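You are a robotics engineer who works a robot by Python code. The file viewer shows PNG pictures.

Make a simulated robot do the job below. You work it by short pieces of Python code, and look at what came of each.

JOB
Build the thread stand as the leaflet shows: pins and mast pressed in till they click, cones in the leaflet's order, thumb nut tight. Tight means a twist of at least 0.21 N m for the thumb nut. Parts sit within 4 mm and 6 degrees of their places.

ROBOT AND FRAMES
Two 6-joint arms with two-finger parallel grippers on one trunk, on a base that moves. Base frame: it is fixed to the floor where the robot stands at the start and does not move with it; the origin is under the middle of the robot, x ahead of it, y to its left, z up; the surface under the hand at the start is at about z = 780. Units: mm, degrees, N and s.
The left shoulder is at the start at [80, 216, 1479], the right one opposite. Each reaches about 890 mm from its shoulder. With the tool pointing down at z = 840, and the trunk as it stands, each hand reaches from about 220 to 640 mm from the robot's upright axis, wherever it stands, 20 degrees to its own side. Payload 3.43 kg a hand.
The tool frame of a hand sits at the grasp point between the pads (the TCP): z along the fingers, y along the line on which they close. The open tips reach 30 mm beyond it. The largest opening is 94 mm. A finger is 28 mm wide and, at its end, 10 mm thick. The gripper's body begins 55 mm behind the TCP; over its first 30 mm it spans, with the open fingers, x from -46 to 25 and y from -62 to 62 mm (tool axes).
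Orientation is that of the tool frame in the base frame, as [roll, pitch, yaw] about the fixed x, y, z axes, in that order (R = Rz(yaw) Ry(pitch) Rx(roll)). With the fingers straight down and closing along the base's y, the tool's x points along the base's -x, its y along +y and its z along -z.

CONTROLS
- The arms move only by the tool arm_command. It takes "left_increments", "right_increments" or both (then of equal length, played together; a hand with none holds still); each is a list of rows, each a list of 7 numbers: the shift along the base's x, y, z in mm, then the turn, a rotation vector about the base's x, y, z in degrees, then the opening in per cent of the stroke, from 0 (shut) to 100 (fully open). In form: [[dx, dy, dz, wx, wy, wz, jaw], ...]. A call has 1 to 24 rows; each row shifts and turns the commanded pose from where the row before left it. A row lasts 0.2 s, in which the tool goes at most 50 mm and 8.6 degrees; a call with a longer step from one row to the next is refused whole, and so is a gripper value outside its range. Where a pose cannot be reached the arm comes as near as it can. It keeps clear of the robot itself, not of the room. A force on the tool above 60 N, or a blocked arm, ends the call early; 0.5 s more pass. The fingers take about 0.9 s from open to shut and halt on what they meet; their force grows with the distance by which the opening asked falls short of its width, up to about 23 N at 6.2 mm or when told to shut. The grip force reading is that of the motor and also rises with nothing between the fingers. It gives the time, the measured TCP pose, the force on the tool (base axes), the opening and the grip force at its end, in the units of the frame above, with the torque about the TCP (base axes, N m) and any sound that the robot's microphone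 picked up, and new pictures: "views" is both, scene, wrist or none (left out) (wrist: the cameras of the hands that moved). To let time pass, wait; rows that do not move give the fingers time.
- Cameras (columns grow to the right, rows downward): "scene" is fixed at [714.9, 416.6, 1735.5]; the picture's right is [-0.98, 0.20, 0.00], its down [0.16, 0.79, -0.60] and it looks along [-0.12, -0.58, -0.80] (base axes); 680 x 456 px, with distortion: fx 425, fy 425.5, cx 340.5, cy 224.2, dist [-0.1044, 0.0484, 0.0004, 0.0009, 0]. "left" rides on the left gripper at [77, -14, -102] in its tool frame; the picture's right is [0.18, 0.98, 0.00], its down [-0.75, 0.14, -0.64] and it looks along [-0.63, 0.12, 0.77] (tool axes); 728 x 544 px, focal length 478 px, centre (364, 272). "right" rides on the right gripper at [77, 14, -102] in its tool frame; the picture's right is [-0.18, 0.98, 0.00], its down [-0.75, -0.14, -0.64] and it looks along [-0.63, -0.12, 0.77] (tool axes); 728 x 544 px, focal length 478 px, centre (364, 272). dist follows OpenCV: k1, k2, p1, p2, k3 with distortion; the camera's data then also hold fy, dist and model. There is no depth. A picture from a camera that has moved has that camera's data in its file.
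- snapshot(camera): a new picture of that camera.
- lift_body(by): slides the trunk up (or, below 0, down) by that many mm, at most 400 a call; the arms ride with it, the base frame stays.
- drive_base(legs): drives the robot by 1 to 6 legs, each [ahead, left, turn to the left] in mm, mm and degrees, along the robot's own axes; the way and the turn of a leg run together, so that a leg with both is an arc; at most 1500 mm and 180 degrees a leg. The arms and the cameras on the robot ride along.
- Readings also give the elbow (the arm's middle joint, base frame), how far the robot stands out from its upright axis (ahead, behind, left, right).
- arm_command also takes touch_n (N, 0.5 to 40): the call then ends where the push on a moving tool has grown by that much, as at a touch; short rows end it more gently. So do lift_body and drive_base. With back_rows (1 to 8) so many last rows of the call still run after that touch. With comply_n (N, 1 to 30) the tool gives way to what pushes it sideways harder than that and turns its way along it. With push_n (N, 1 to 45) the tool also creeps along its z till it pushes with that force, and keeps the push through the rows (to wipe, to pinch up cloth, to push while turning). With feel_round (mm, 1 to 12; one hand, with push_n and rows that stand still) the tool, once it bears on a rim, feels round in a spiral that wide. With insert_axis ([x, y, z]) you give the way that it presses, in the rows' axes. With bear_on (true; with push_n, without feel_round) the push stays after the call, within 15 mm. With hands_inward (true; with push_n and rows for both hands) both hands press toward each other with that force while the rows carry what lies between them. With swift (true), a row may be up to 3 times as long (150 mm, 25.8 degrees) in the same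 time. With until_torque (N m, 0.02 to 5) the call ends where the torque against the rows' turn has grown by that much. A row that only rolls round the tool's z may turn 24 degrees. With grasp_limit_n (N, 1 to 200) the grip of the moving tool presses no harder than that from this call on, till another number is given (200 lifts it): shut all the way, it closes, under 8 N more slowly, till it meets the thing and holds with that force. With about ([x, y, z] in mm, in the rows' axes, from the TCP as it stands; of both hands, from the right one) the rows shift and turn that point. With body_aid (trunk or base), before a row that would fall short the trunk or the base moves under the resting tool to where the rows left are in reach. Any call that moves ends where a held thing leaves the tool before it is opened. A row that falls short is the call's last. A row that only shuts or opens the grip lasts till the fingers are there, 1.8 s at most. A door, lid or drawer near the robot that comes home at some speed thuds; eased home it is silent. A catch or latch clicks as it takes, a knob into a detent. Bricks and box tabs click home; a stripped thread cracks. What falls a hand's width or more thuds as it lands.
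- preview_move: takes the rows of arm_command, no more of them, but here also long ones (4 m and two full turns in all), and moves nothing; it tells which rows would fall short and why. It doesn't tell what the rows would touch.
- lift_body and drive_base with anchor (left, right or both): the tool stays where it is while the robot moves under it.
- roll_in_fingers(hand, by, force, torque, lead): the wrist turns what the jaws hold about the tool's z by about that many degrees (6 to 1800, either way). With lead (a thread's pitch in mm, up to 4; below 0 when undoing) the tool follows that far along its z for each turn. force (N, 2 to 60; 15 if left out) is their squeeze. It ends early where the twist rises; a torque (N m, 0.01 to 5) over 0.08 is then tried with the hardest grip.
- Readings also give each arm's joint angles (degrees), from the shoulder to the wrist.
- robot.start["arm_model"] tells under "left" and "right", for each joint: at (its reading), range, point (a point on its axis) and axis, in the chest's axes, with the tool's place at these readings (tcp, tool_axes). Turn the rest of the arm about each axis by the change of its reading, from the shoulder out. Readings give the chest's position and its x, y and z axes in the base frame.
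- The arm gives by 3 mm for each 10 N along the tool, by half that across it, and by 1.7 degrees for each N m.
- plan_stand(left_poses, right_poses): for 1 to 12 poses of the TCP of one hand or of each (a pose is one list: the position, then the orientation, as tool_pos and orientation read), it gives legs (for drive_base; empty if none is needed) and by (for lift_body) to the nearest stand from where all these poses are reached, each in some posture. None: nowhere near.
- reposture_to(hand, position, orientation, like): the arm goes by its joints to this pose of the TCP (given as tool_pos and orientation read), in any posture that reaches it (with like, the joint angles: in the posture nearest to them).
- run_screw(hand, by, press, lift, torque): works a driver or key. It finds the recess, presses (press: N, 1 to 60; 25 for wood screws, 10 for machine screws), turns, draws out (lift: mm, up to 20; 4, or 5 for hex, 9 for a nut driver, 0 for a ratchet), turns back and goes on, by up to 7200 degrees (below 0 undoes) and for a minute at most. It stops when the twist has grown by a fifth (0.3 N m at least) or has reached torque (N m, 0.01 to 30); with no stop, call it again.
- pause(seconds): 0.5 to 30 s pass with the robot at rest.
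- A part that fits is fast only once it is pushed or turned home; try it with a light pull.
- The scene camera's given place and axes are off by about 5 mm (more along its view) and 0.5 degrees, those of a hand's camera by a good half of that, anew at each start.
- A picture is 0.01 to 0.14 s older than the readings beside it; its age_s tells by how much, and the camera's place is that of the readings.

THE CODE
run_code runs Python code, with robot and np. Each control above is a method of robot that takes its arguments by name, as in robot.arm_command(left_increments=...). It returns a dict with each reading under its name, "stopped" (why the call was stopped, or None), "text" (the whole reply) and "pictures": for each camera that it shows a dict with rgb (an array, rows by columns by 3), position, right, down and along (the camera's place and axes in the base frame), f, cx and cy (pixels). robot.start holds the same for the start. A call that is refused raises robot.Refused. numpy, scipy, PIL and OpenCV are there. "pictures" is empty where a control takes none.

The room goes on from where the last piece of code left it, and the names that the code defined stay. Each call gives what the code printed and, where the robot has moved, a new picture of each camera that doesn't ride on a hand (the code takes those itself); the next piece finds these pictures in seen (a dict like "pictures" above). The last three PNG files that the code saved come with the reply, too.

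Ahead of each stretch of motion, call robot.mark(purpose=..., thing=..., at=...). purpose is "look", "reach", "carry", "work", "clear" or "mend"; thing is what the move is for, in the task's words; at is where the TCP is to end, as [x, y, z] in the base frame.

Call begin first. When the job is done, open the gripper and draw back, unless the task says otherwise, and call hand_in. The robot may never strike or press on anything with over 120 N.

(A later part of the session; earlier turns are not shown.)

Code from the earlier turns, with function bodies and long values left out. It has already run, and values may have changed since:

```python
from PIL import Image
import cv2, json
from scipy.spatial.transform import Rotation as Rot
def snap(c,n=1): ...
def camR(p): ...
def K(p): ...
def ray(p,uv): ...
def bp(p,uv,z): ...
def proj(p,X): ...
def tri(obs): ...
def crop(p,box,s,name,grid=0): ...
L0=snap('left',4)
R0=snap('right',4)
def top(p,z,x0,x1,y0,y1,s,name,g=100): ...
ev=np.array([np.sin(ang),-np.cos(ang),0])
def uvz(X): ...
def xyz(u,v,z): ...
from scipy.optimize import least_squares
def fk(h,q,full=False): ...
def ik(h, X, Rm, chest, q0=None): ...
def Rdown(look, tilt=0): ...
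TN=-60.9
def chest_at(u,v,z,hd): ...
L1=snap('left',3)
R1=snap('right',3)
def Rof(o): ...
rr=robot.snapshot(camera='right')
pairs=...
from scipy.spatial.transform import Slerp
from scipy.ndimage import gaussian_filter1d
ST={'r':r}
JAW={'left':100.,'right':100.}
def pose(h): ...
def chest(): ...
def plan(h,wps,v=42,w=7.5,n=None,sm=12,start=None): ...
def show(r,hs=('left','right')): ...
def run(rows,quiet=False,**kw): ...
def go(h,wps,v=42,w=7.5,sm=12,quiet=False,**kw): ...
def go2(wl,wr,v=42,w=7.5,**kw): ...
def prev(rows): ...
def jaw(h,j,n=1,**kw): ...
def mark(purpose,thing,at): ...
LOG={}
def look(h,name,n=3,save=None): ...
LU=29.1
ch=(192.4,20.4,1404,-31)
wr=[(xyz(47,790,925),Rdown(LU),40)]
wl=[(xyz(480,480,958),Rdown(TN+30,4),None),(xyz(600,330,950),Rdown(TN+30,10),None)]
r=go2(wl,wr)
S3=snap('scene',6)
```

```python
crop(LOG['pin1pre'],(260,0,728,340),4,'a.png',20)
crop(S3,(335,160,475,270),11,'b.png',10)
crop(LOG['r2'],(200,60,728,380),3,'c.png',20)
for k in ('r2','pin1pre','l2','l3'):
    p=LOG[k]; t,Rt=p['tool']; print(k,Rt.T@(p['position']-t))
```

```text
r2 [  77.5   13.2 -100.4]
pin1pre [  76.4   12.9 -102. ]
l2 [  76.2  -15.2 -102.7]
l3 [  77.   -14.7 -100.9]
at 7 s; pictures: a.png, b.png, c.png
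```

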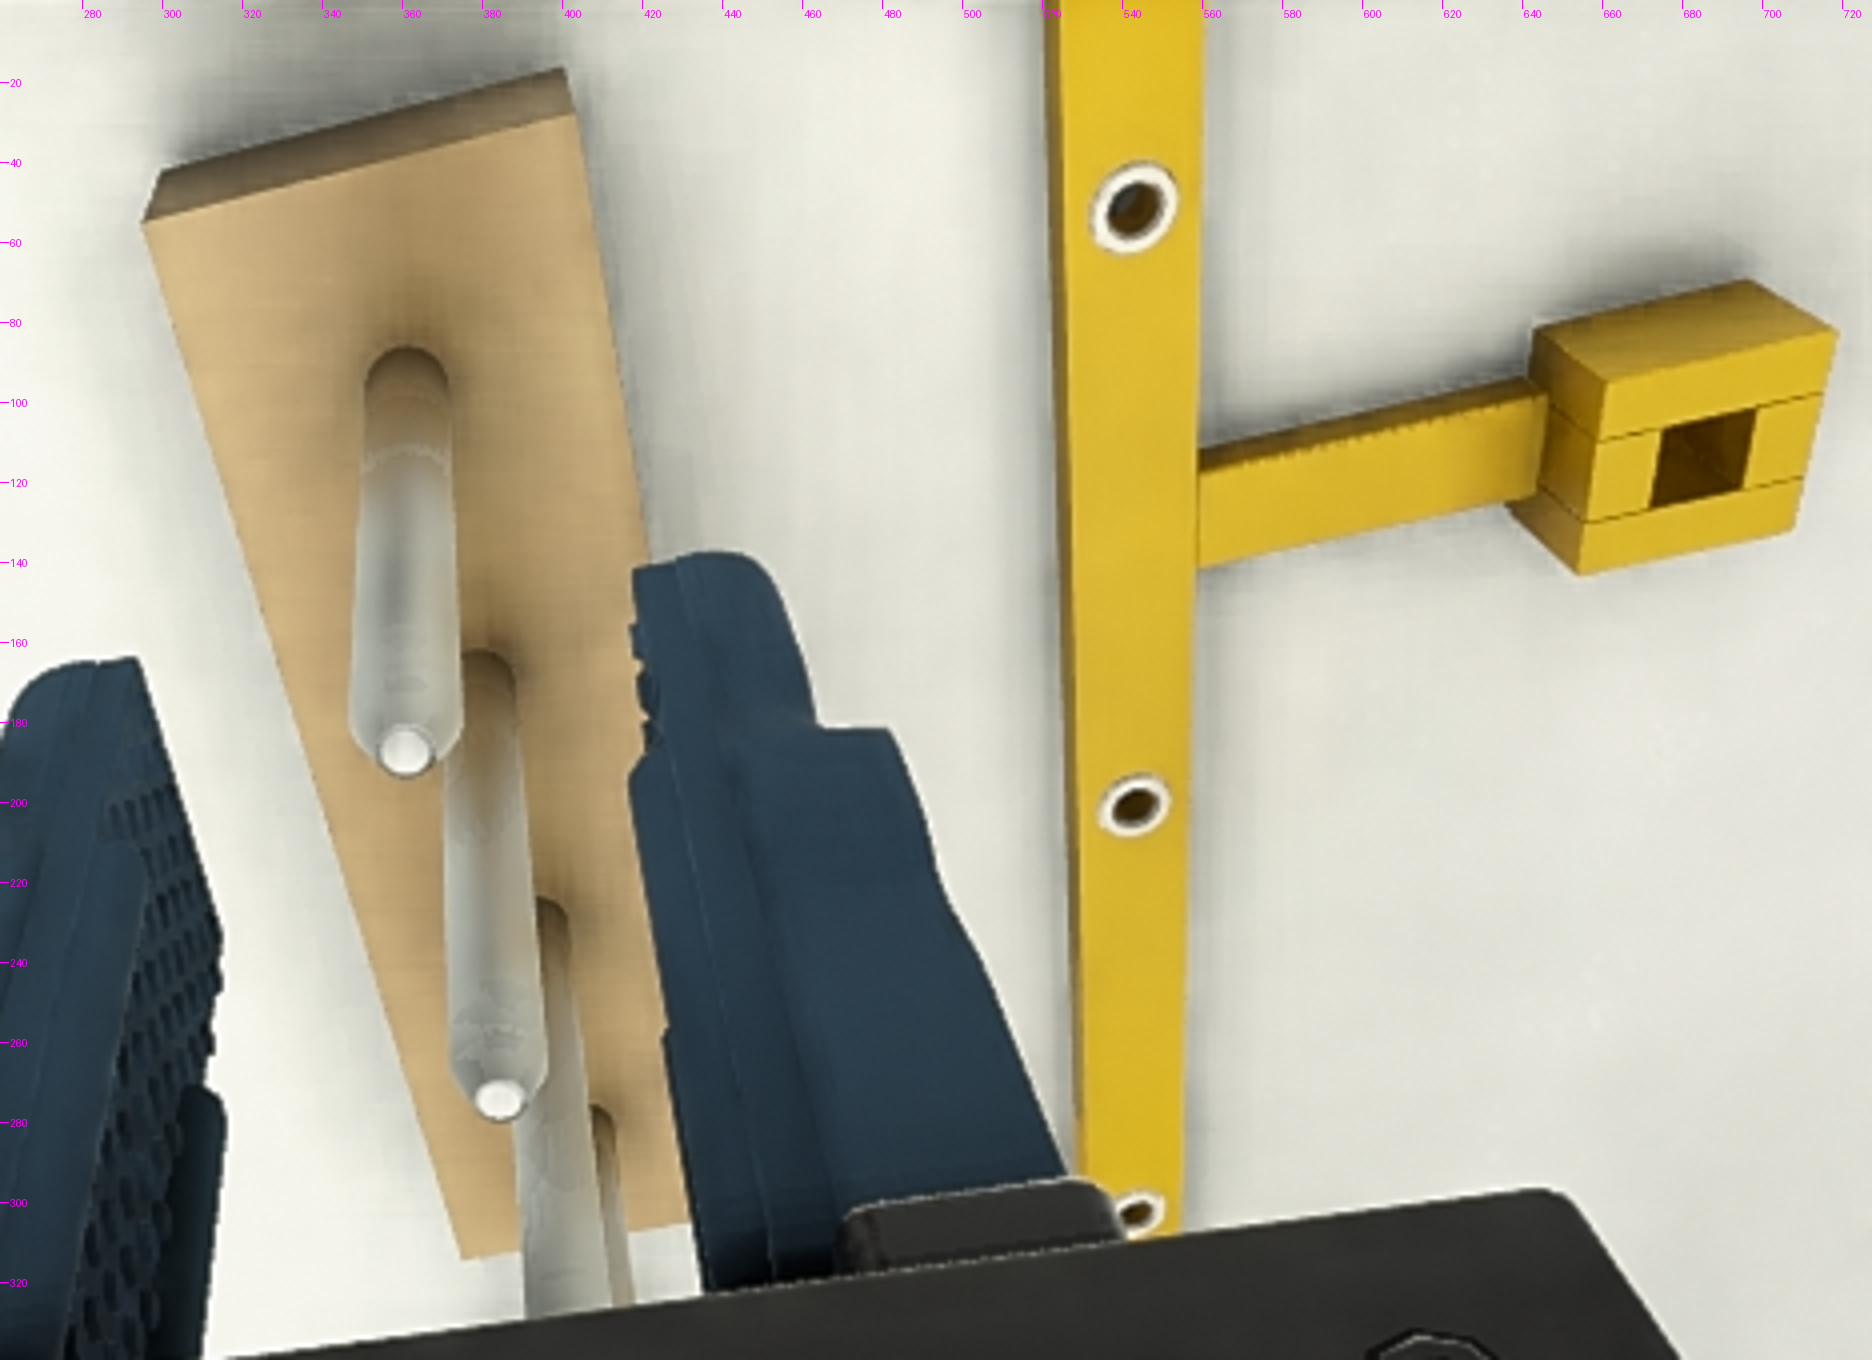

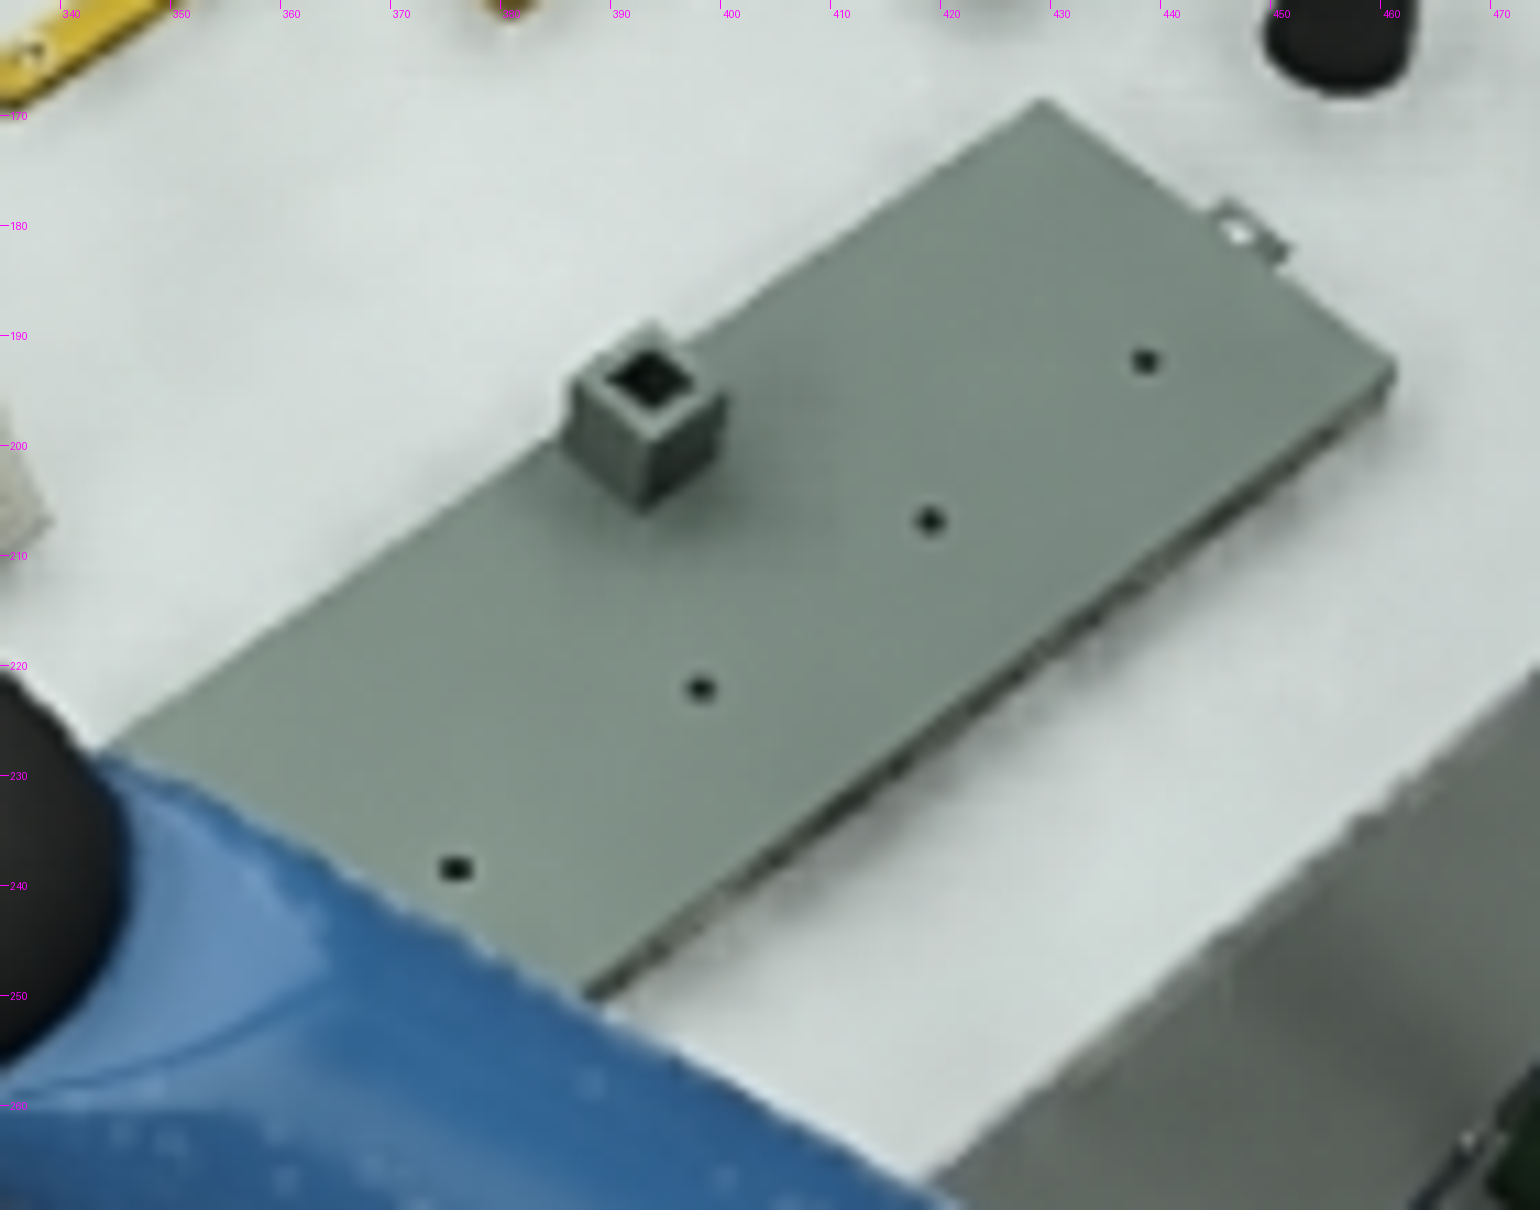

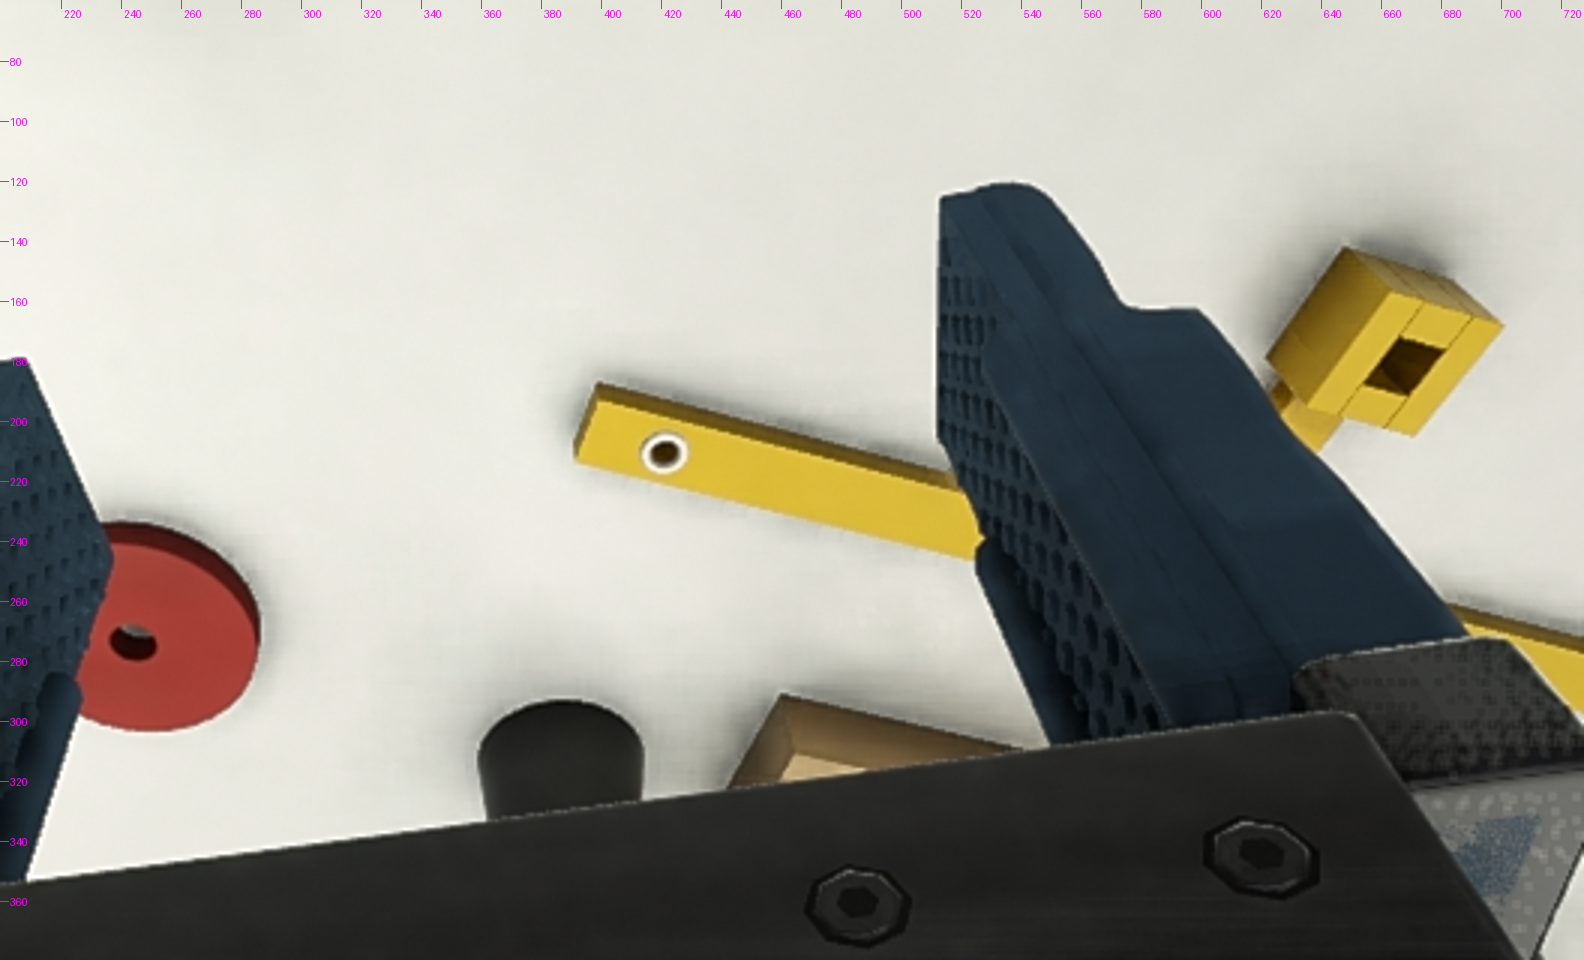

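```python
def addlog(name,p,h,rd):
    p=dict(p); p['tool']=(np.array(rd[h+'_tool_pos'],float),Rof(rd[h+'_orientation'])); p['hand']=h; LOG[name]=p
addlog('R0',R0,'right',robot.start); addlog('L0',L0,'left',robot.start)
addlog('R1',R1,'right',dict(right_tool_pos=[225.3,-606.0,1012.8],right_orientation=[180,0,149.0]))
addlog('L1',L1,'left',dict(left_tool_pos=[639.4,-266.0,1012.6],left_orientation=[-180,-0.1,148.9]))
NOM={'right':np.array([76.8,14.0,-101.5]),'left':np.array([76.8,-14.6,-101.7])}
def ortho(M): U,s,V=np.linalg.svd(M); return U@V
NOMR={h:ortho(np.mean([camR(p)@p['tool'][1] for p in LOG.values() if p.get('hand')==h],0)) for h in NOM}
def toolest(p):
    h=p['hand']; t,Rt=p['tool']; R2=ortho(camR(p)).T@NOMR[h]; Rm=ortho(Rt+R2)
    return (t+(p['position']-Rm@NOM[h]))/2,Rm
CAL={'left':np.zeros(6),'right':np.zeros(6),'scene':np.zeros(6)}
def cam(p,cal=None,d=None,toolframe=False):
    cal=cal or CAL; q={k:p[k] for k in p if k in('f','fy','cx','cy','dist','rgb')}
    if 'hand' in p:
        h=p['hand']; t,Rt=(np.zeros(3),np.eye(3)) if toolframe else p.setdefault('est',toolest(p)) if 'est' not in p else p['est']; c=cal[h]
        if d is not None: t=t+d[:3]; Rt=Rot.from_rotvec(np.radians(d[3:])).as_matrix()@Rt
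        q['position']=t+Rt@(NOM[h]+c[:3]); M=Rot.from_rotvec(np.radians(c[3:])).as_matrix()@NOMR[h]@Rt.T
    else:
        c=cal['scene']; q['position']=p['position']+c[:3]; M=Rot.from_rotvec(np.radians(c[3:])).as_matrix()@ortho(camR(p))
    q['right'],q['down'],q['along']=M
    return q
LOG['S']=S3
OBS={'R0':dict(hub1=(385.7,63.7),hub2=(410.3,92.7),hub3=(381.7,118),hub4=(357,89.7),eye1=(167.7,5),eye2=(273,105),eye3=(356,184),eye4=(423,247.3),holdA=(77.7,146.3),blk1=(180,142),blk2=(143,183.3),blk1b=(189.3,130),hubb=(384,55),pin3=(252.7,322.3)),
'R1':dict(hub1=(609.6,107.6),hub2=(641.6,117.6),hub3=(619.6,151.1),hub4=(588.9,140.9),eye1=(411.4,158.1),eye4=(693.1,234.9),holdA=(384.4,288.9),blk1=(449.1,249.1),blk2=(428.1,291.4),blk1b=(446.6,234.6),hubb=(599.4,97.6),padB=(261,216.7)),
'r2':dict(hub1=(663.7,156.7),hub2=(700.7,168),hub3=(671,205),hub4=(634.7,196),hubb=(648.3,141.7),eye1=(421,210.3),blk1b=(460.3,291),padB=(244,273.7)),
'pin1pre':dict(hub1=(719.4,82.1),hub2=(708.1,131.9),hub3=(654.4,143.4),hub4=(661.1,94.9),hubb=(697.1,69.4),eye2=(543.4,51.4),eye3=(543.1,200.6),eye4=(543.9,302.9),blk1=(403.6,27.9),blk2=(295.4,54.9),blk1b=(400.6,16.4),pin1=(361.1,187.1),pin2=(384.6,274.4)),
'S':dict(pin4=(331.1,118.3),pin3=(340.7,113.1),pin2=(349.7,108),pin1=(358.9,102.3),holdA=(369.7,106.1),padB=(394.6,103.6),eye1=(393.1,127.6),eye2=(375.4,138.9),eye3=(357,151.3),eye4=(337.7,164.4),padA=(307.5,322),white=(326.5,237.7),blue=(287.7,268.3),orange=(259,322),tabL=(353.3,249.5),
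  green=(448.4,102.6),nut=(424.4,153),holdB=(459,153.1),holdC=(492.6,165.3),padC=(482.6,146.4),h1=(438.6,192.4),h2=(419.1,206.9),h3=(398.2,222.1),h4=(376,238.5),sock=(393.7,194)),
'L0':dict(padA=(346,245.5),white=(79,207),tabL=(95,9)),
'l3':dict(padA=(378.5,43.5),orange=(492,304),blue=(215,261))}
FING={'right':[(-47.1,(207.7,179)),(47.1,(512.8,125.3)),(-18.6,(293.3,163.5)),(18.6,(417.8,141.2))],'left':[(-47,(220.3,125.5)),(47,(524,179))]}
SAMEZ=[['pin1','pin2','pin3','pin4'],['eye1','eye2','eye3','eye4'],['hub1','hub2','hub3','hub4'],['blk1','blk2'],['blk1b','hubb'],['padA','padB','padC'],['white','blue','orange','green'],['holdA','holdB','holdC'],['h1','h2','h3','h4']]
PT={}; DP={}
def BA(verbose=True):
    global CAL
    cnt={}
    for im,o in OBS.items():
        for k in o: cnt.setdefault(k,[]).append(im)
    names=[k for k in cnt if len(cnt[k])>1]; ims=[i for i in OBS if 'hand' in LOG[i]]
    X0=[PT[k] if k in PT else tri([(cam(LOG[i]),OBS[i][k]) for i in cnt[k]])[0] for k in names]
    def unpack(x):
        cal={'left':x[0:6],'right':x[6:12],'scene':x[12:18]}; f=x[18:21]; d=x[21:21+6*len(ims)].reshape(-1,6); X=x[21+6*len(ims):].reshape(-1,3)
        return cal,f,dict(zip(ims,d)),dict(zip(names,X))
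    def res(x,rep=False):
        cal,f,d,X=unpack(x); out=[]
        for im,o in OBS.items():
            ks=[k for k in o if k in X]
            if not ks: continue
            e=(np.atleast_2d(proj(cam(LOG[im],cal,d.get(im)),[X[k] for k in ks]))-np.array([o[k] for k in ks]))
            if rep: print(im,'rms',round(float(np.sqrt((e**2).mean())),2),[(k,ee) for k,ee in zip(ks,e) if np.abs(ee).max()>1.2])
            out.append(e.ravel()/.5)
        for h in FING:
            c=cam(next(p for p in LOG.values() if p.get('hand')==h),cal,toolframe=True)
            e=proj(c,[[f[0],y+np.sign(y)*f[1],f[2]] for y,_ in FING[h]])-np.array([u for _,u in FING[h]]); out.append(e.ravel()/1.)
            if rep: print('fing',h,e.ravel(),f)
        out.append([(f[0]-10)/4,f[1]/1.5,(f[2]-30)/1.])
        for h in('left','right'): out.append(cal[h]/np.array([2,2,2,.3,.3,.3]))
        out.append(cal['scene']/np.array([5,5,5,.5,.5,.5]))
        for v in d.values(): out.append(v/np.array([.6,.6,.6,.06,.06,.06]))
        for g in SAMEZ:
            z=np.array([X[k][2] for k in g if k in X])
            if len(z)>1: out.append((z-z.mean())/.15)
        return np.concatenate(out)
    x0=np.r_[CAL['left'],CAL['right'],CAL['scene'],10,0,30,np.concatenate([DP.get(i,np.zeros(6)) for i in ims]),np.ravel(X0)]
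    s=least_squares(res,x0,loss='soft_l1',max_nfev=25)
    CAL,f,d,X=unpack(s.x); PT.update(X); DP.update(d)
    if verbose:
        res(s.x,True)
        for k in CAL: print(k,np.round(CAL[k],2).tolist())
        print({k:uvz(v).round(1).tolist() for k,v in X.items()})
import time; t0=time.time(); BA(); print(time.time()-t0, DP)
```

```text
R0 rms 0.31 []
R1 rms 0.26 []
r2 rms 0.38 [('hub4', array([ 0.1, -1.3]))]
pin1pre rms 0.19 []
S rms 0.29 []
L0 rms 0.13 []
l3 rms 0.09 []
fing right [-0.5 -0.4  1.3 -0.2  1.2 -0.1 -1.   0.9] [13.   0.3 32.3]
fing left [-0.3  0.9  0.3 -0.7] [13.   0.3 32.3]
left [0.18, -1.09, -1.18, -0.12, 0.3, -0.16]
right [-0.45, 0.8, -0.74, -0.1, 0.04, 0.0]
scene [1.18, 1.56, 0.65, 0.1, -0.32, 0.3]
{'hub1': [75.8, 624.5, 793.9], 'hub2': [101.0, 623.2, 793.9], 'hub3': [102.6, 648.7, 793.9], 'hub4': [77.2, 650.1, 793.8], 'eye1': [-34.5, 708.4, 782.8], 'eye2': [50.1, 703.8, 782.9], 'eye3': [134.8, 699.6, 782.8], 'eye4': [219.5, 694.9, 782.8], 'holdA': [-19.2, 809.4, 819.1], 'blk1': [24.3, 768.4, 796.5], 'blk2': [26.6, 817.8, 796.4], 'blk1b': [24.6, 768.4, 774.8], 'hubb': [75.8, 624.6, 774.7], 'pin3': [131.2, 789.6, 880.2], 'padB': [-131.6, 799.0, 781.7], 'pin1': [51.8, 791.9, 880.2], 'pin2': [92.1, 790.1, 880.2], 'padA': [613.5, 344.3, 781.7], 'white': [467.6, 448.2, 886.3], 'blue': [592.4, 438.7, 886.3], 'orange': [718.0, 371.2, 886.3], 'tabL': [389.8, 434.0, 773.7]}
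6.482387542724609 {'R0': array([ 0.3, -0.2,  0. , -0. , -0. ,  0. ]), 'R1': array([-0.6,  0.9,  0.9,  0. ,  0. , -0. ]), 'r2': array([ 0.4, -0.1, -0.8, -0. ,  0. ,  0. ]), 'pin1pre': array([ 0.4, -0.8, -0.1, -0. , -0. , -0. ]), 'L0': array([-0. , -0.2, -0.1, -0. ,  0. , -0. ]), 'l3': array([-0. ,  0.1,  0. ,  0. , -0. , -0. ])}
at 7 s; pictures: none, as the robot has not moved
```

```python
def C(name): return cam(LOG[name],CAL,DP.get(name))
def truepose(name):
    p=LOG[name]; t,Rt=p['est'] if 'est' in p else toolest(p); return t+DP.get(name,np.zeros(6))[:3]
print('base of pin1',uvz(bp(C('pin1pre'),(361.4,96.6),796.5)), 'tool',uvz(truepose('pin1pre')))
for k in ('h1','h2','h3','h4'): print(k,uvz(bp(C('S'),OBS['S'][k],787)))
tgt=xyz(51.3,791.9,858); off=pose('right')[0]-truepose('pin1pre'); print(off)
mark('reach','pin',tgt)
r=go('right',[(tgt+off+[0,0,35],Rdown(LU),32),(tgt+off,None,24)],v=25)
r=jaw('right',0)
p=look('right','pin1grip',save='r.png')
```

```text
base of pin1 [ 50.5 792.  796.5] tool [ 47.  790.3 923. ]
h1 [ 68.9 413.1 787. ]
h2 [154.2 412.8 787. ]
h3 [239.3 413.2 787. ]
h4 [325. 413. 787.]
[-0.8  1.1 -0.1]
t 8.8 stopped None chest z 1402.9
  right uvz [ 51.4 791.3 856.8] ori [179.8, 0.0, -151.1] F [0.1, 0.4, -0.2] T [0.0, 0.0, 0.03] w 27.2 gf 0.1 q [27.5, 32.4, 0.0, 54.5, 0.0, -87.2, -87.6]
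  > right joints allow a turn about the tool's z of: [260.0, -80.0]
t 9.4 stopped None chest z 1402.9
  right uvz [ 51.5 791.3 856.5] ori [179.8, -0.1, -151.1] F [0.0, -0.7, -0.8] T [0.03, -0.01, 0.0] w 9.3 gf 23.3 q [27.5, 32.5, 0.0, 54.4, 0.0, -87.1, -87.6]
  > right joints allow a turn about the tool's z of: [260.0, -80.0]
at 9 s; pictures: scene, r.png
```

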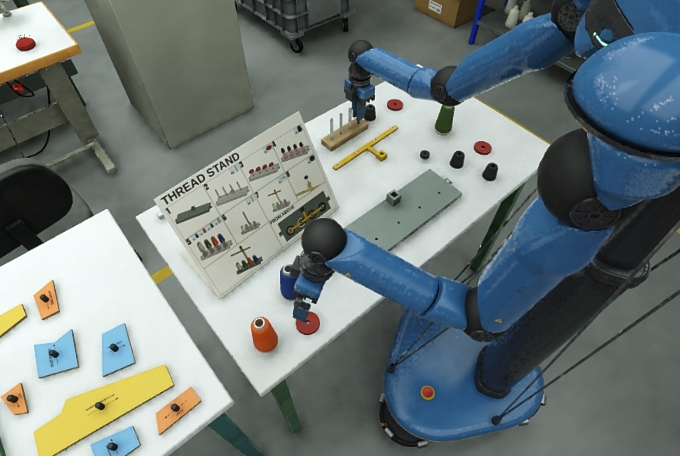

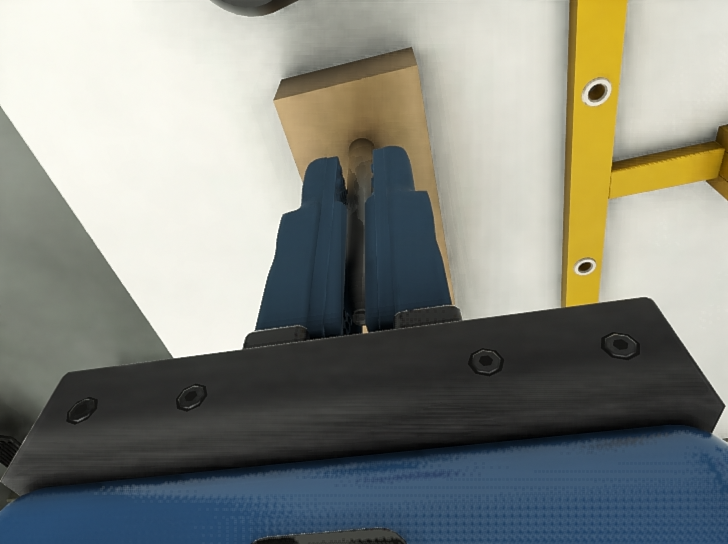

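```python
t=pose('right')[0]
hov=xyz(69,413,893)
mark('carry','pin',xyz(69,413,858))
wps=[(t+[0,0,30],Rdown(LU),0,20),(t+[0,0,55],None,0),(hov+[0,0,15]+40*ev,None,0),(hov,None,0)]
prev({'right':plan('right',wps)})
r=go('right',wps,sm=10)
p=look('right','h1hov',save='r.png'); crop(p,(260,40,480,260),5,'a.png',20)
```

```text
every row is in reach
t 12.5 stopped None chest z 1402.9
  right uvz [ 65.9 421.6 895.8] ori [-179.9, 0.1, -150.9] F [-0.4, 0.0, 0.0] T [0.04, -0.01, -0.02] w 9.3 gf 23.5 q [18.0, -29.1, 0.0, 131.7, -0.1, -102.5, -78.1]
  > right hand out of reach, approached as far as the arm can: row 13 (row 13: the arm would meet the robot's body; short by 10.0 mm and 0.0 degrees)
  > right joints allow a turn about the tool's z of: [0.0, -90.0]
at 12 s; pictures: scene, r.png, a.png
```

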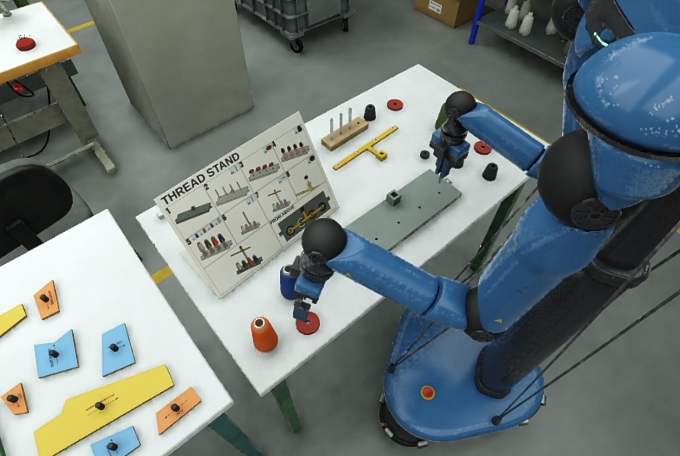

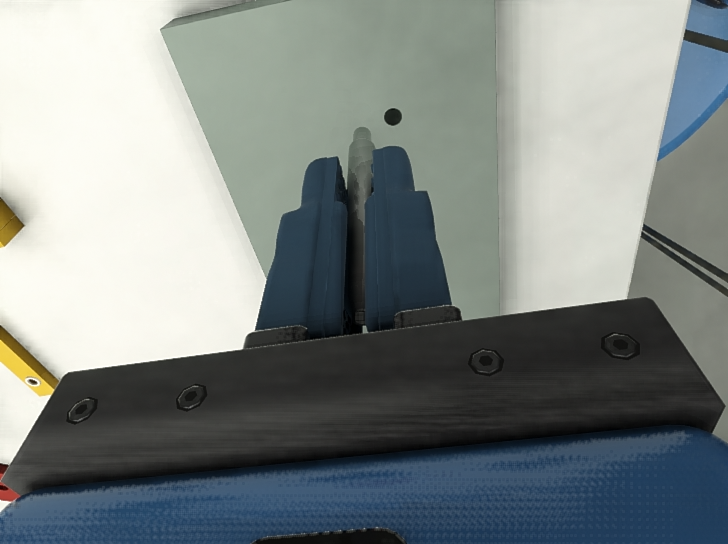

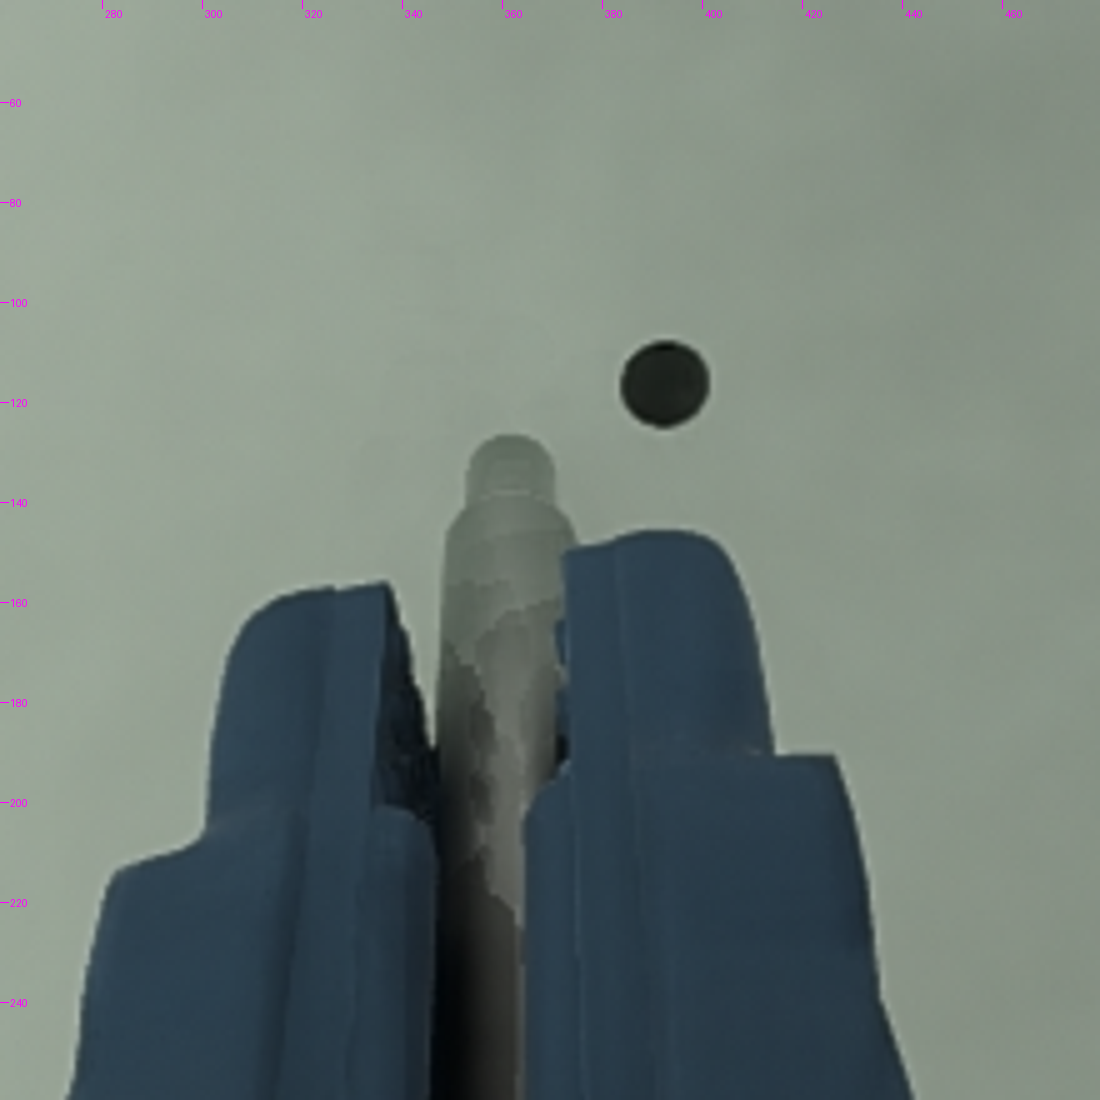

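```python
OBS['h1hov']=dict(h1=(392.5,116.4),eye3=(32,382))
OBS['pin1grip']=dict(blk1=(418.5,63.5),blk2=(274,100),blk1b=(412,47.5),eye2=(596.3,92),eye3=(585,267))
BA()
print(ST['r']['right_elbow'],chest())
CT={h:cam(LOG['R0' if h=='right' else 'L0'],CAL,toolframe=True) for h in NOM}
for z in (76,78,80,82): print(z,bp(CT['right'],(361.7,135),z), 'shoulder',bp(CT['right'],(361.7,151),z-14))
print('top',bp(CT['right'],(359,322),-23.5))
for z in (785,787,789,791): print(z,uvz(bp(C('h1hov'),(392.5,116.4),z)))
for lk in (LU,LU-30,LU-60,LU+20):
  for z in (880,858):
    print(lk,z); prev({'right':plan('right',[(xyz(69,412,z),Rdown(lk),0)])})
```

```text
R0 rms 0.35 [('hub4', array([-0.7,  1.2]))]
R1 rms 0.28 []
r2 rms 0.36 [('hub4', array([ 0.1, -1.2]))]
pin1pre rms 0.37 [('blk1', array([ 0.2, -1.2]))]
S rms 0.26 []
L0 rms 0.1 []
l3 rms 0.07 []
h1hov rms 12.15 [('eye3', array([ -0.4, -24.3]))]
pin1grip rms 0.27 []
fing right [-0.2  0.7  0.4 -1.6  0.8  0.4 -1.2  0.2] [14.5  0.5 32.4]
fing left [-0.4  0.6  0.4 -0.7] [14.5  0.5 32.4]
left [1.77, -1.52, -1.45, -0.1, 0.16, -0.14]
right [1.13, 0.92, -1.62, -0.19, 0.15, -0.46]
scene [0.76, 1.76, 1.28, 0.12, -0.37, 0.39]
{'hub1': [76.4, 623.6, 794.8], 'hub2': [101.5, 622.5, 794.8], 'hub3': [102.9, 648.0, 794.8], 'hub4': [77.5, 649.3, 794.7], 'eye1': [-34.8, 706.7, 783.3], 'eye2': [50.1, 703.0, 783.3], 'eye3': [135.3, 699.2, 783.3], 'eye4': [219.9, 695.1, 783.3], 'holdA': [-20.3, 808.3, 819.1], 'blk1': [23.4, 767.0, 797.0], 'blk2': [25.5, 816.7, 796.9], 'blk1b': [23.9, 767.2, 775.4], 'hubb': [76.4, 623.7, 775.4], 'pin3': [130.5, 789.8, 880.5], 'padB': [-132.7, 796.6, 781.8], 'pin1': [51.1, 791.4, 880.5], 'pin2': [91.4, 789.9, 880.5], 'padA': [612.8, 342.9, 781.8], 'white': [466.7, 447.0, 886.5], 'blue': [591.7, 437.1, 886.5], 'orange':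 [717.2, 369.7, 886.5], 'tabL': [389.0, 432.6, 774.5], 'h1': [66.1, 412.7, 786.0]}
[51.7, -96.0, 1067.7] (189.5, 20.7, 1402.9, 31.030573737367334)
76 [ 0.9 -0.4 76. ] shoulder [ 0.8 -0.5 62. ]
78 [ 0.1 -0.6 78. ] shoulder [-0.1 -0.6 64. ]
80 [-0.8 -0.8 80. ] shoulder [-1.  -0.8 66. ]
82 [-1.6 -1.  82. ] shoulder [-2. -1. 68.]
top [ -1.8  -1.6 -23.5]
785 [ 66.5 412.7 785. ]
787 [ 65.7 412.6 787. ]
789 [ 64.9 412.4 789. ]
791 [ 64.1 412.2 791. ]
29.1 880
every row is in reach
29.1 858
every row is in reach
-0.8999999999999986 880
every row is in reach
-0.8999999999999986 858
every row is in reach
-30.9 880
every row is in reach
-30.9 858
every row is in reach
49.1 880
every row is in reach
49.1 858
every row is in reach
at 12 s; pictures: scene
```

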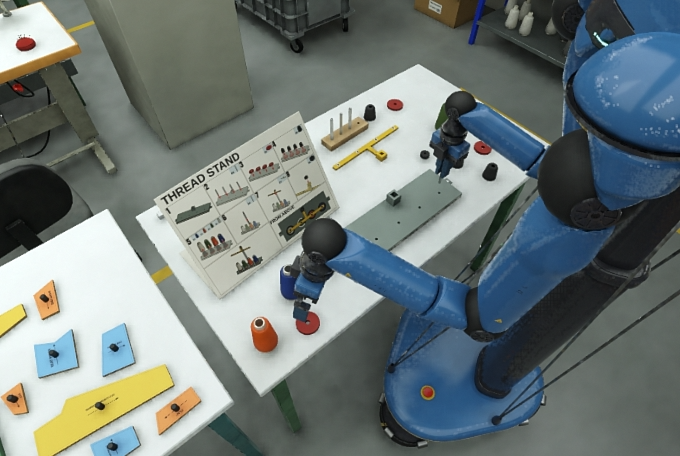

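```python
def chest():
    r=ST['r']; a=np.array(r['chest axes']); c=r['chest position']
    return (c[0],c[1],c[2],float(np.degrees(np.arctan2(a[0][1],a[0][0]))))
OBS['h1hov']=dict(h1=(392.5,116.4)); BA()
print(proj(C('h1hov'),[PT['eye3'],PT['eye4'],PT['hub2']]))
crop(LOG['h1hov'],(0,180,160,520),4,'a.png',20)
mark('mend','pin',xyz(66,413,893))
ST['r']=robot.drive_base(legs=[[-22,-39,0]],anchor='right'); show(ST['r'])
r=go('right',[(xyz(66.5,413,888),Rdown(LU),0)])
p=look('right','h1hov2'); crop(p,(260,40,480,260),5,'b.png',20)
```

```text
R0 rms 0.31 []
R1 rms 0.25 []
r2 rms 0.37 [('hub4', array([ 0.1, -1.3]))]
pin1pre rms 0.36 [('blk1', array([ 0.2, -1.2]))]
S rms 0.25 []
L0 rms 0.1 []
l3 rms 0.07 []
h1hov rms 0.03 []
pin1grip rms 0.29 []
fing right [-0.4 -0.4  0.7 -0.1  0.6 -0.  -0.7  0.8] [13.2  0.6 31.1]
fing left [-0.2  0.7  0.2 -0.6] [13.2  0.6 31.1]
left [0.91, -1.76, -3.0, 0.0, 0.11, -0.14]
right [0.2, 0.8, -3.02, -0.11, -0.02, -0.01]
scene [-0.72, 1.58, 0.12, 0.02, -0.33, 0.38]
{'hub1': [75.3, 623.7, 796.9], 'hub2': [100.4, 622.4, 796.9], 'hub3': [102.0, 647.8, 796.9], 'hub4': [76.6, 649.2, 796.8], 'eye1': [-34.8, 707.4, 785.7], 'eye2': [49.7, 703.1, 785.7], 'eye3': [134.3, 698.7, 785.7], 'eye4': [218.7, 693.9, 785.7], 'holdA': [-19.6, 807.9, 822.2], 'blk1': [23.6, 767.0, 799.6], 'blk2': [26.1, 816.3, 799.6], 'blk1b': [24.2, 767.2, 777.8], 'hubb': [75.3, 623.8, 777.8], 'pin3': [130.3, 788.2, 883.2], 'padB': [-131.5, 796.2, 786.5], 'pin1': [51.0, 790.7, 883.2], 'pin2': [91.1, 788.9, 883.2], 'padA': [612.4, 342.6, 786.5], 'white': [467.0, 445.6, 890.5], 'blue': [591.3, 435.3, 890.5], 'orange': [715.4, 368.8, 890.5], 'tabL': [390.2, 429.5, 782.9], 'h1': [71.2, 409.7, 794.4]}
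[[-62.5 295.4]
 [ 30.9 379.5]
 [  1.7 243.7]]
t 14.2 stopped None chest z 1402.1
  left uvz [555.6 330.3 949.6] ori [179.9, 9.7, 149.0] F [1.1, 0.1, 0.1] T [-0.02, -0.01, 0.0] w 93.9 gf 0.0 q [4.2, -2.7, 0.0, 120.0, 0.5, -107.5, -3.9]
  right uvz [ 66.4 421.4 895.7] ori [-180.0, 0.0, -150.9] F [-0.1, 0.1, 0.2] T [0.0, -0.01, 0.01] w 9.3 gf 23.1 q [4.4, -26.6, 0.0, 130.2, -0.1, -103.6, -64.5]
t 14.9 stopped None chest z 1402.2
  right uvz [ 67.5 412.6 888.3] ori [-180.0, -0.1, -150.9] F [-0.8, 0.1, -0.8] T [0.0, 0.0, 0.02] w 9.3 gf 23.5 q [3.1, -27.9, 0.0, 129.6, -0.1, -101.7, -63.3]
  > right joints allow a turn about the tool's z of: [230.0, -100.0]
at 15 s; pictures: scene, a.png, b.png
```

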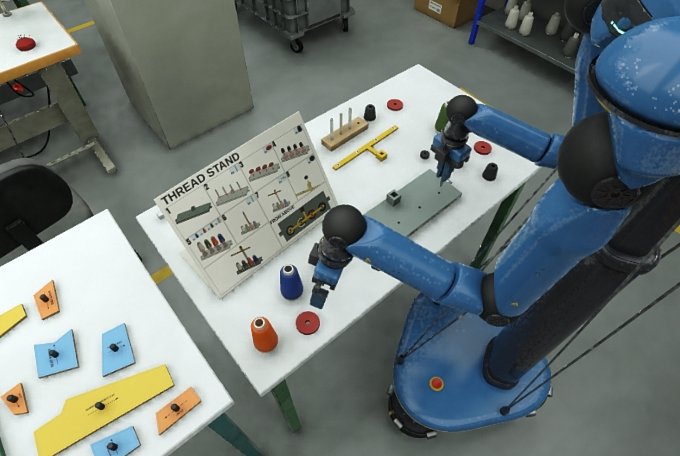

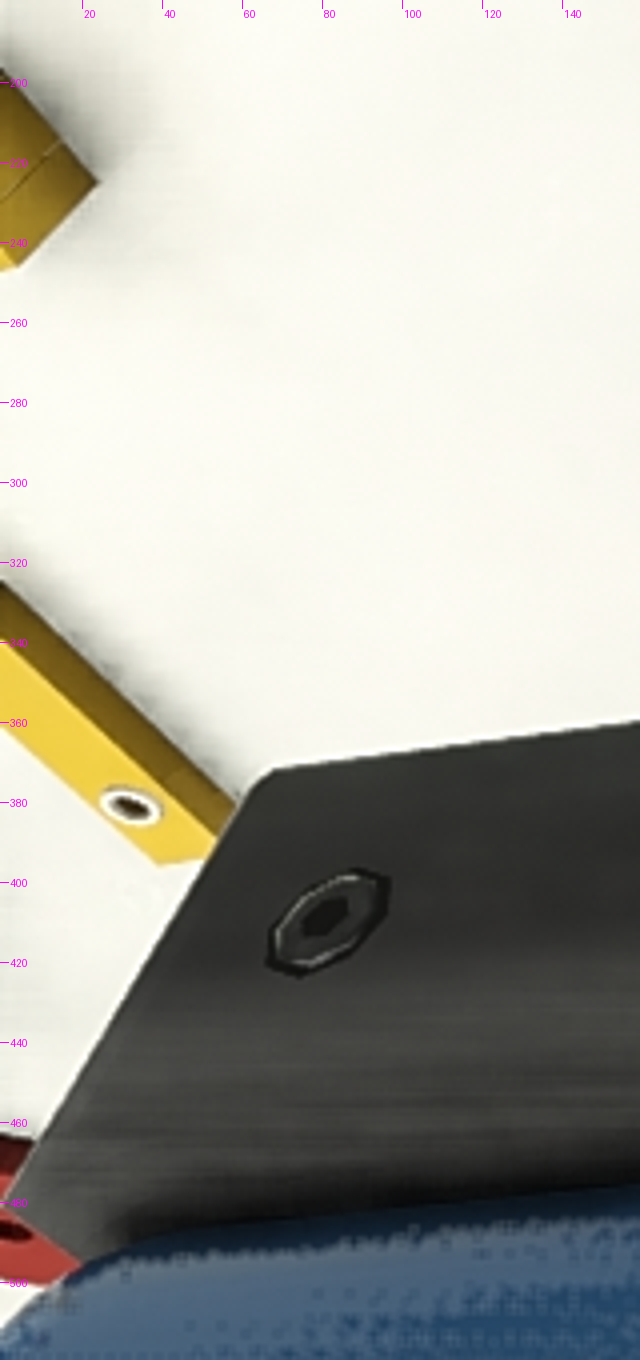

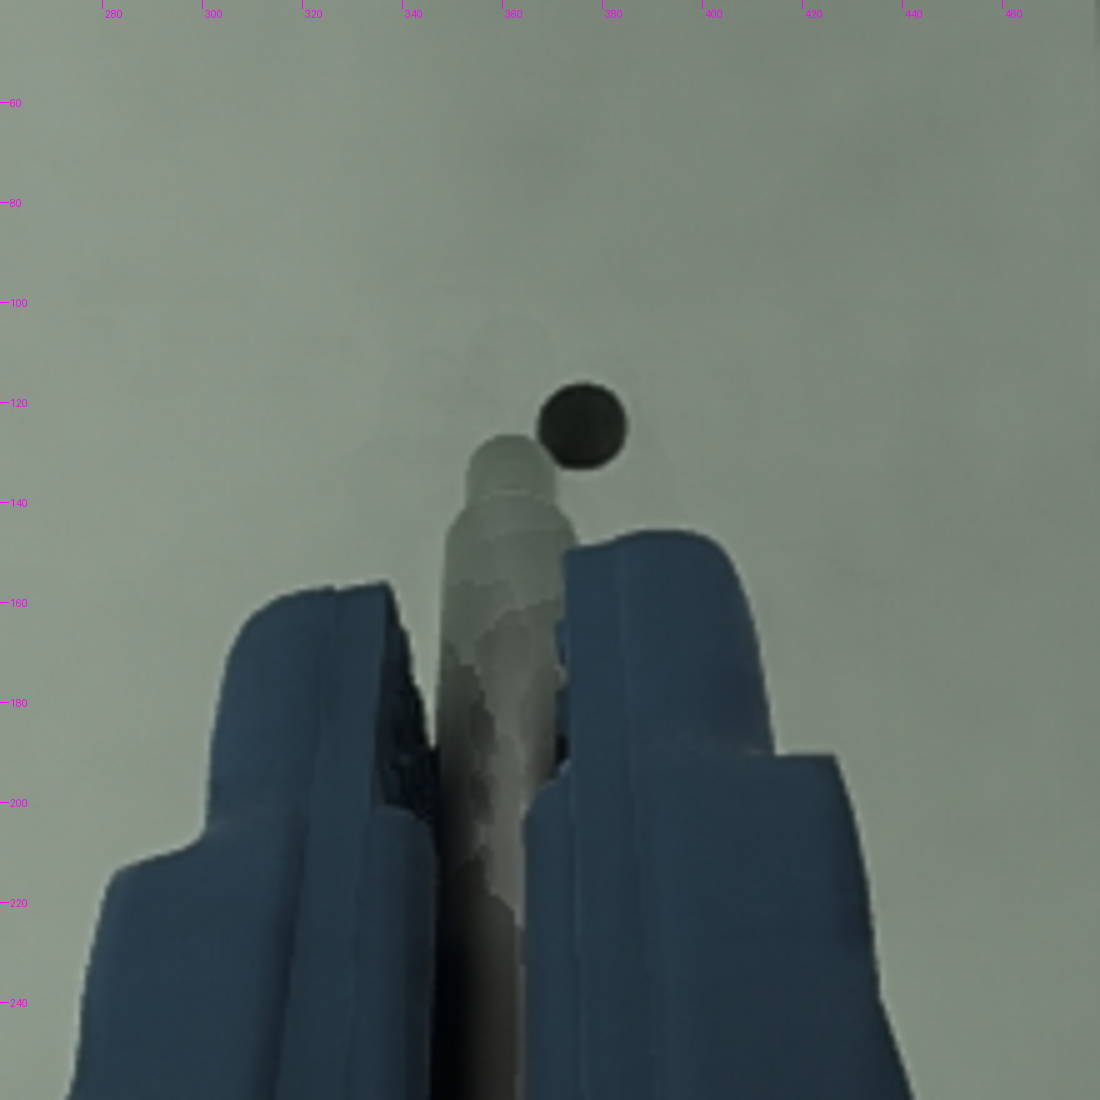

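```python
def blob(p,uv,rad=14,dark=True):
    g=p['rgb'].astype(float).mean(2); u0,v0=int(round(uv[0])),int(round(uv[1]))
    w=g[v0-rad:v0+rad+1,u0-rad:u0+rad+1]; c=np.median(w[rad-1:rad+2,rad-1:rad+2])
    bg=np.median(np.r_[w[0],w[-1],w[:,0],w[:,-1]]); m=((w<(c+bg)/2) if dark else (w>(c+bg)/2)).astype(np.uint8)
    n,lab=cv2.connectedComponents(m); k=lab[rad,rad]; ys,xs=np.nonzero(lab==k)
    return (u0-rad+xs.mean(),v0-rad+ys.mean()),2*np.sqrt(len(xs)/np.pi)
print(blob(LOG['h1hov'],(392,116)),blob(LOG['h1hov2'],(376,124)))
OBS['h1hov']=dict(h1=blob(LOG['h1hov'],(392,116))[0],eye4=(32.2,380.7),hub2=(4.5,245.7),plBR=(160.5,27.5))
OBS['h1hov2']=dict(h1=blob(LOG['h1hov2'],(376,124))[0])
OBS['S']['plBR']=(429.3,168.4)
SAMEZ[-1].append('plBR')
BA()
CT={h:cam(LOG['R0' if h=='right' else 'L0'],CAL,toolframe=True) for h in NOM}
for z in (74,76,78,80): print(z,bp(CT['right'],(361.7,135),z), 'shoulder',bp(CT['right'],(361.7,151),z-14))
print('top',bp(CT['right'],(359,322),-26))
for z in (92,94,96,98): print('hole',bp(CT['right'],OBS['h1hov2']['h1'],z))
print(uvz(truepose('h1hov2')),uvz(truepose('pin1grip')))
print('pad4',uvz(bp(C('h1hov'),(3,487),786)))
Image.fromarray(LOG['h1hov2']['rgb']).save('r.png')
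```

```text
((np.float64(392.4938271604938), np.float64(116.37860082304528)), np.float64(17.58969042850512)) ((np.float64(375.97520661157023), np.float64(124.93388429752066)), np.float64(17.55346033766304))
R0 rms 0.31 []
R1 rms 0.25 []
r2 rms 0.38 [('hub4', array([ 0.1, -1.3]))]
pin1pre rms 0.35 [('blk1', array([ 0.2, -1.2]))]
S rms 0.24 []
L0 rms 0.09 []
l3 rms 0.07 []
h1hov rms 0.1 []
pin1grip rms 0.3 []
h1hov2 rms 0.12 []
fing right [-0.3 -0.   0.5 -0.5  0.6  0.1 -0.9  0.6] [14.   0.6 31.3]
fing left [-0.3  0.6  0.2 -0.7] [14.   0.6 31.3]
left [1.59, -1.83, -2.77, -0.0, 0.08, -0.14]
right [0.93, 0.94, -2.93, -0.13, 0.06, -0.15]
scene [-1.04, 2.37, 0.73, 0.03, -0.32, 0.36]
{'hub1': [75.3, 623.5, 796.3], 'hub2': [100.5, 622.2, 796.3], 'hub3': [102.0, 647.7, 796.3], 'hub4': [76.6, 649.0, 796.2], 'eye1': [-35.2, 706.9, 785.2], 'eye2': [49.4, 702.9, 785.2], 'eye3': [134.1, 698.7, 785.2], 'eye4': [218.6, 694.2, 785.2], 'holdA': [-20.3, 807.8, 821.6], 'blk1': [23.1, 766.8, 799.0], 'blk2': [25.5, 816.3, 798.9], 'blk1b': [23.7, 767.1, 777.2], 'hubb': [75.3, 623.6, 777.2], 'pin3': [129.8, 788.4, 882.8], 'padB': [-132.3, 795.9, 785.5], 'pin1': [50.5, 790.7, 882.8], 'pin2': [90.6, 789.1, 882.8], 'padA': [612.3, 342.2, 785.5], 'white': [466.7, 445.6, 889.7], 'blue': [591.2, 435.3, 889.7], 'orange': [715.6, 368.5, 889.7], 'tabL': [389.7, 429.6, 781.5], 'h1': [70.8, 409.4, 793.2], 'plBR': [18.1, 494.1, 793.2]}
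74 [ 0.8 -0.4 74. ] shoulder [ 0.7 -0.4 60. ]
76 [-0.1 -0.6 76. ] shoulder [-0.2 -0.6 62. ]
78 [-0.9 -0.8 78. ] shoulder [-1.1 -0.8 64. ]
80 [-1.8 -0.9 80. ] shoulder [-2.1 -0.9 66. ]
top [ -1.1  -1.1 -26. ]
hole [-3.7  4.9 92. ]
hole [-4.5  4.8 94. ]
hole [-5.3  4.7 96. ]
hole [-6.2  4.6 98. ]
[ 66.  414.  888.3] [ 51.2 790.6 857. ]
pad4 [356.1 819.5 786. ]
at 15 s; pictures: r.png
```

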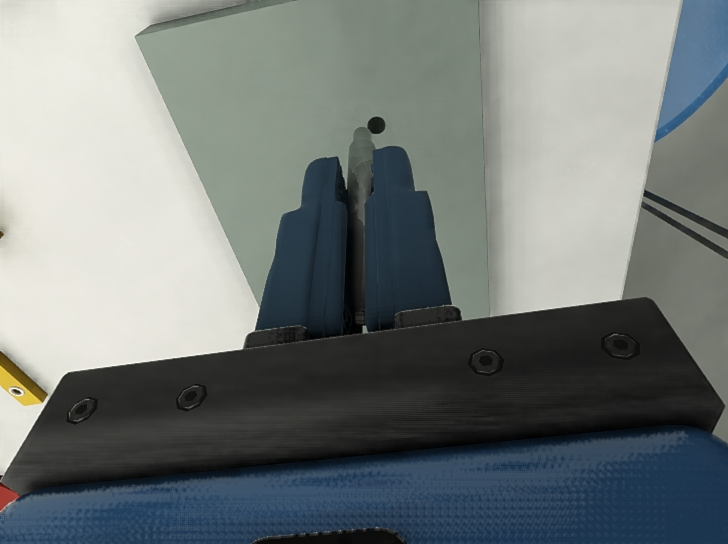

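```python
def rel(h,d,v=25,**kw):
    t,Rt=pose(h); return go(h,[(t+np.array(d,float),None,None)],v=v,**kw)
mark('carry','pin',xyz(70.8,409.4,858))
r=rel('right',xyz(4.8,-5.3,-15))
p=look('right','h1hov3'); crop(p,(320,100,400,180),12,'b.png',10)
```

```text
t 15.7 stopped None chest z 1402.3
  right uvz [ 70.1 407.4 874.3] ori [-179.7, -0.1, -151.0] F [0.8, -0.1, -0.8] T [0.03, 0.04, 0.01] w 9.3 gf 23.1 q [1.2, -28.8, 0.0, 127.4, -0.1, -98.5, -61.2]
  > right joints allow a turn about the tool's z of: [230.0, -110.0]
at 16 s; pictures: scene, b.png
```

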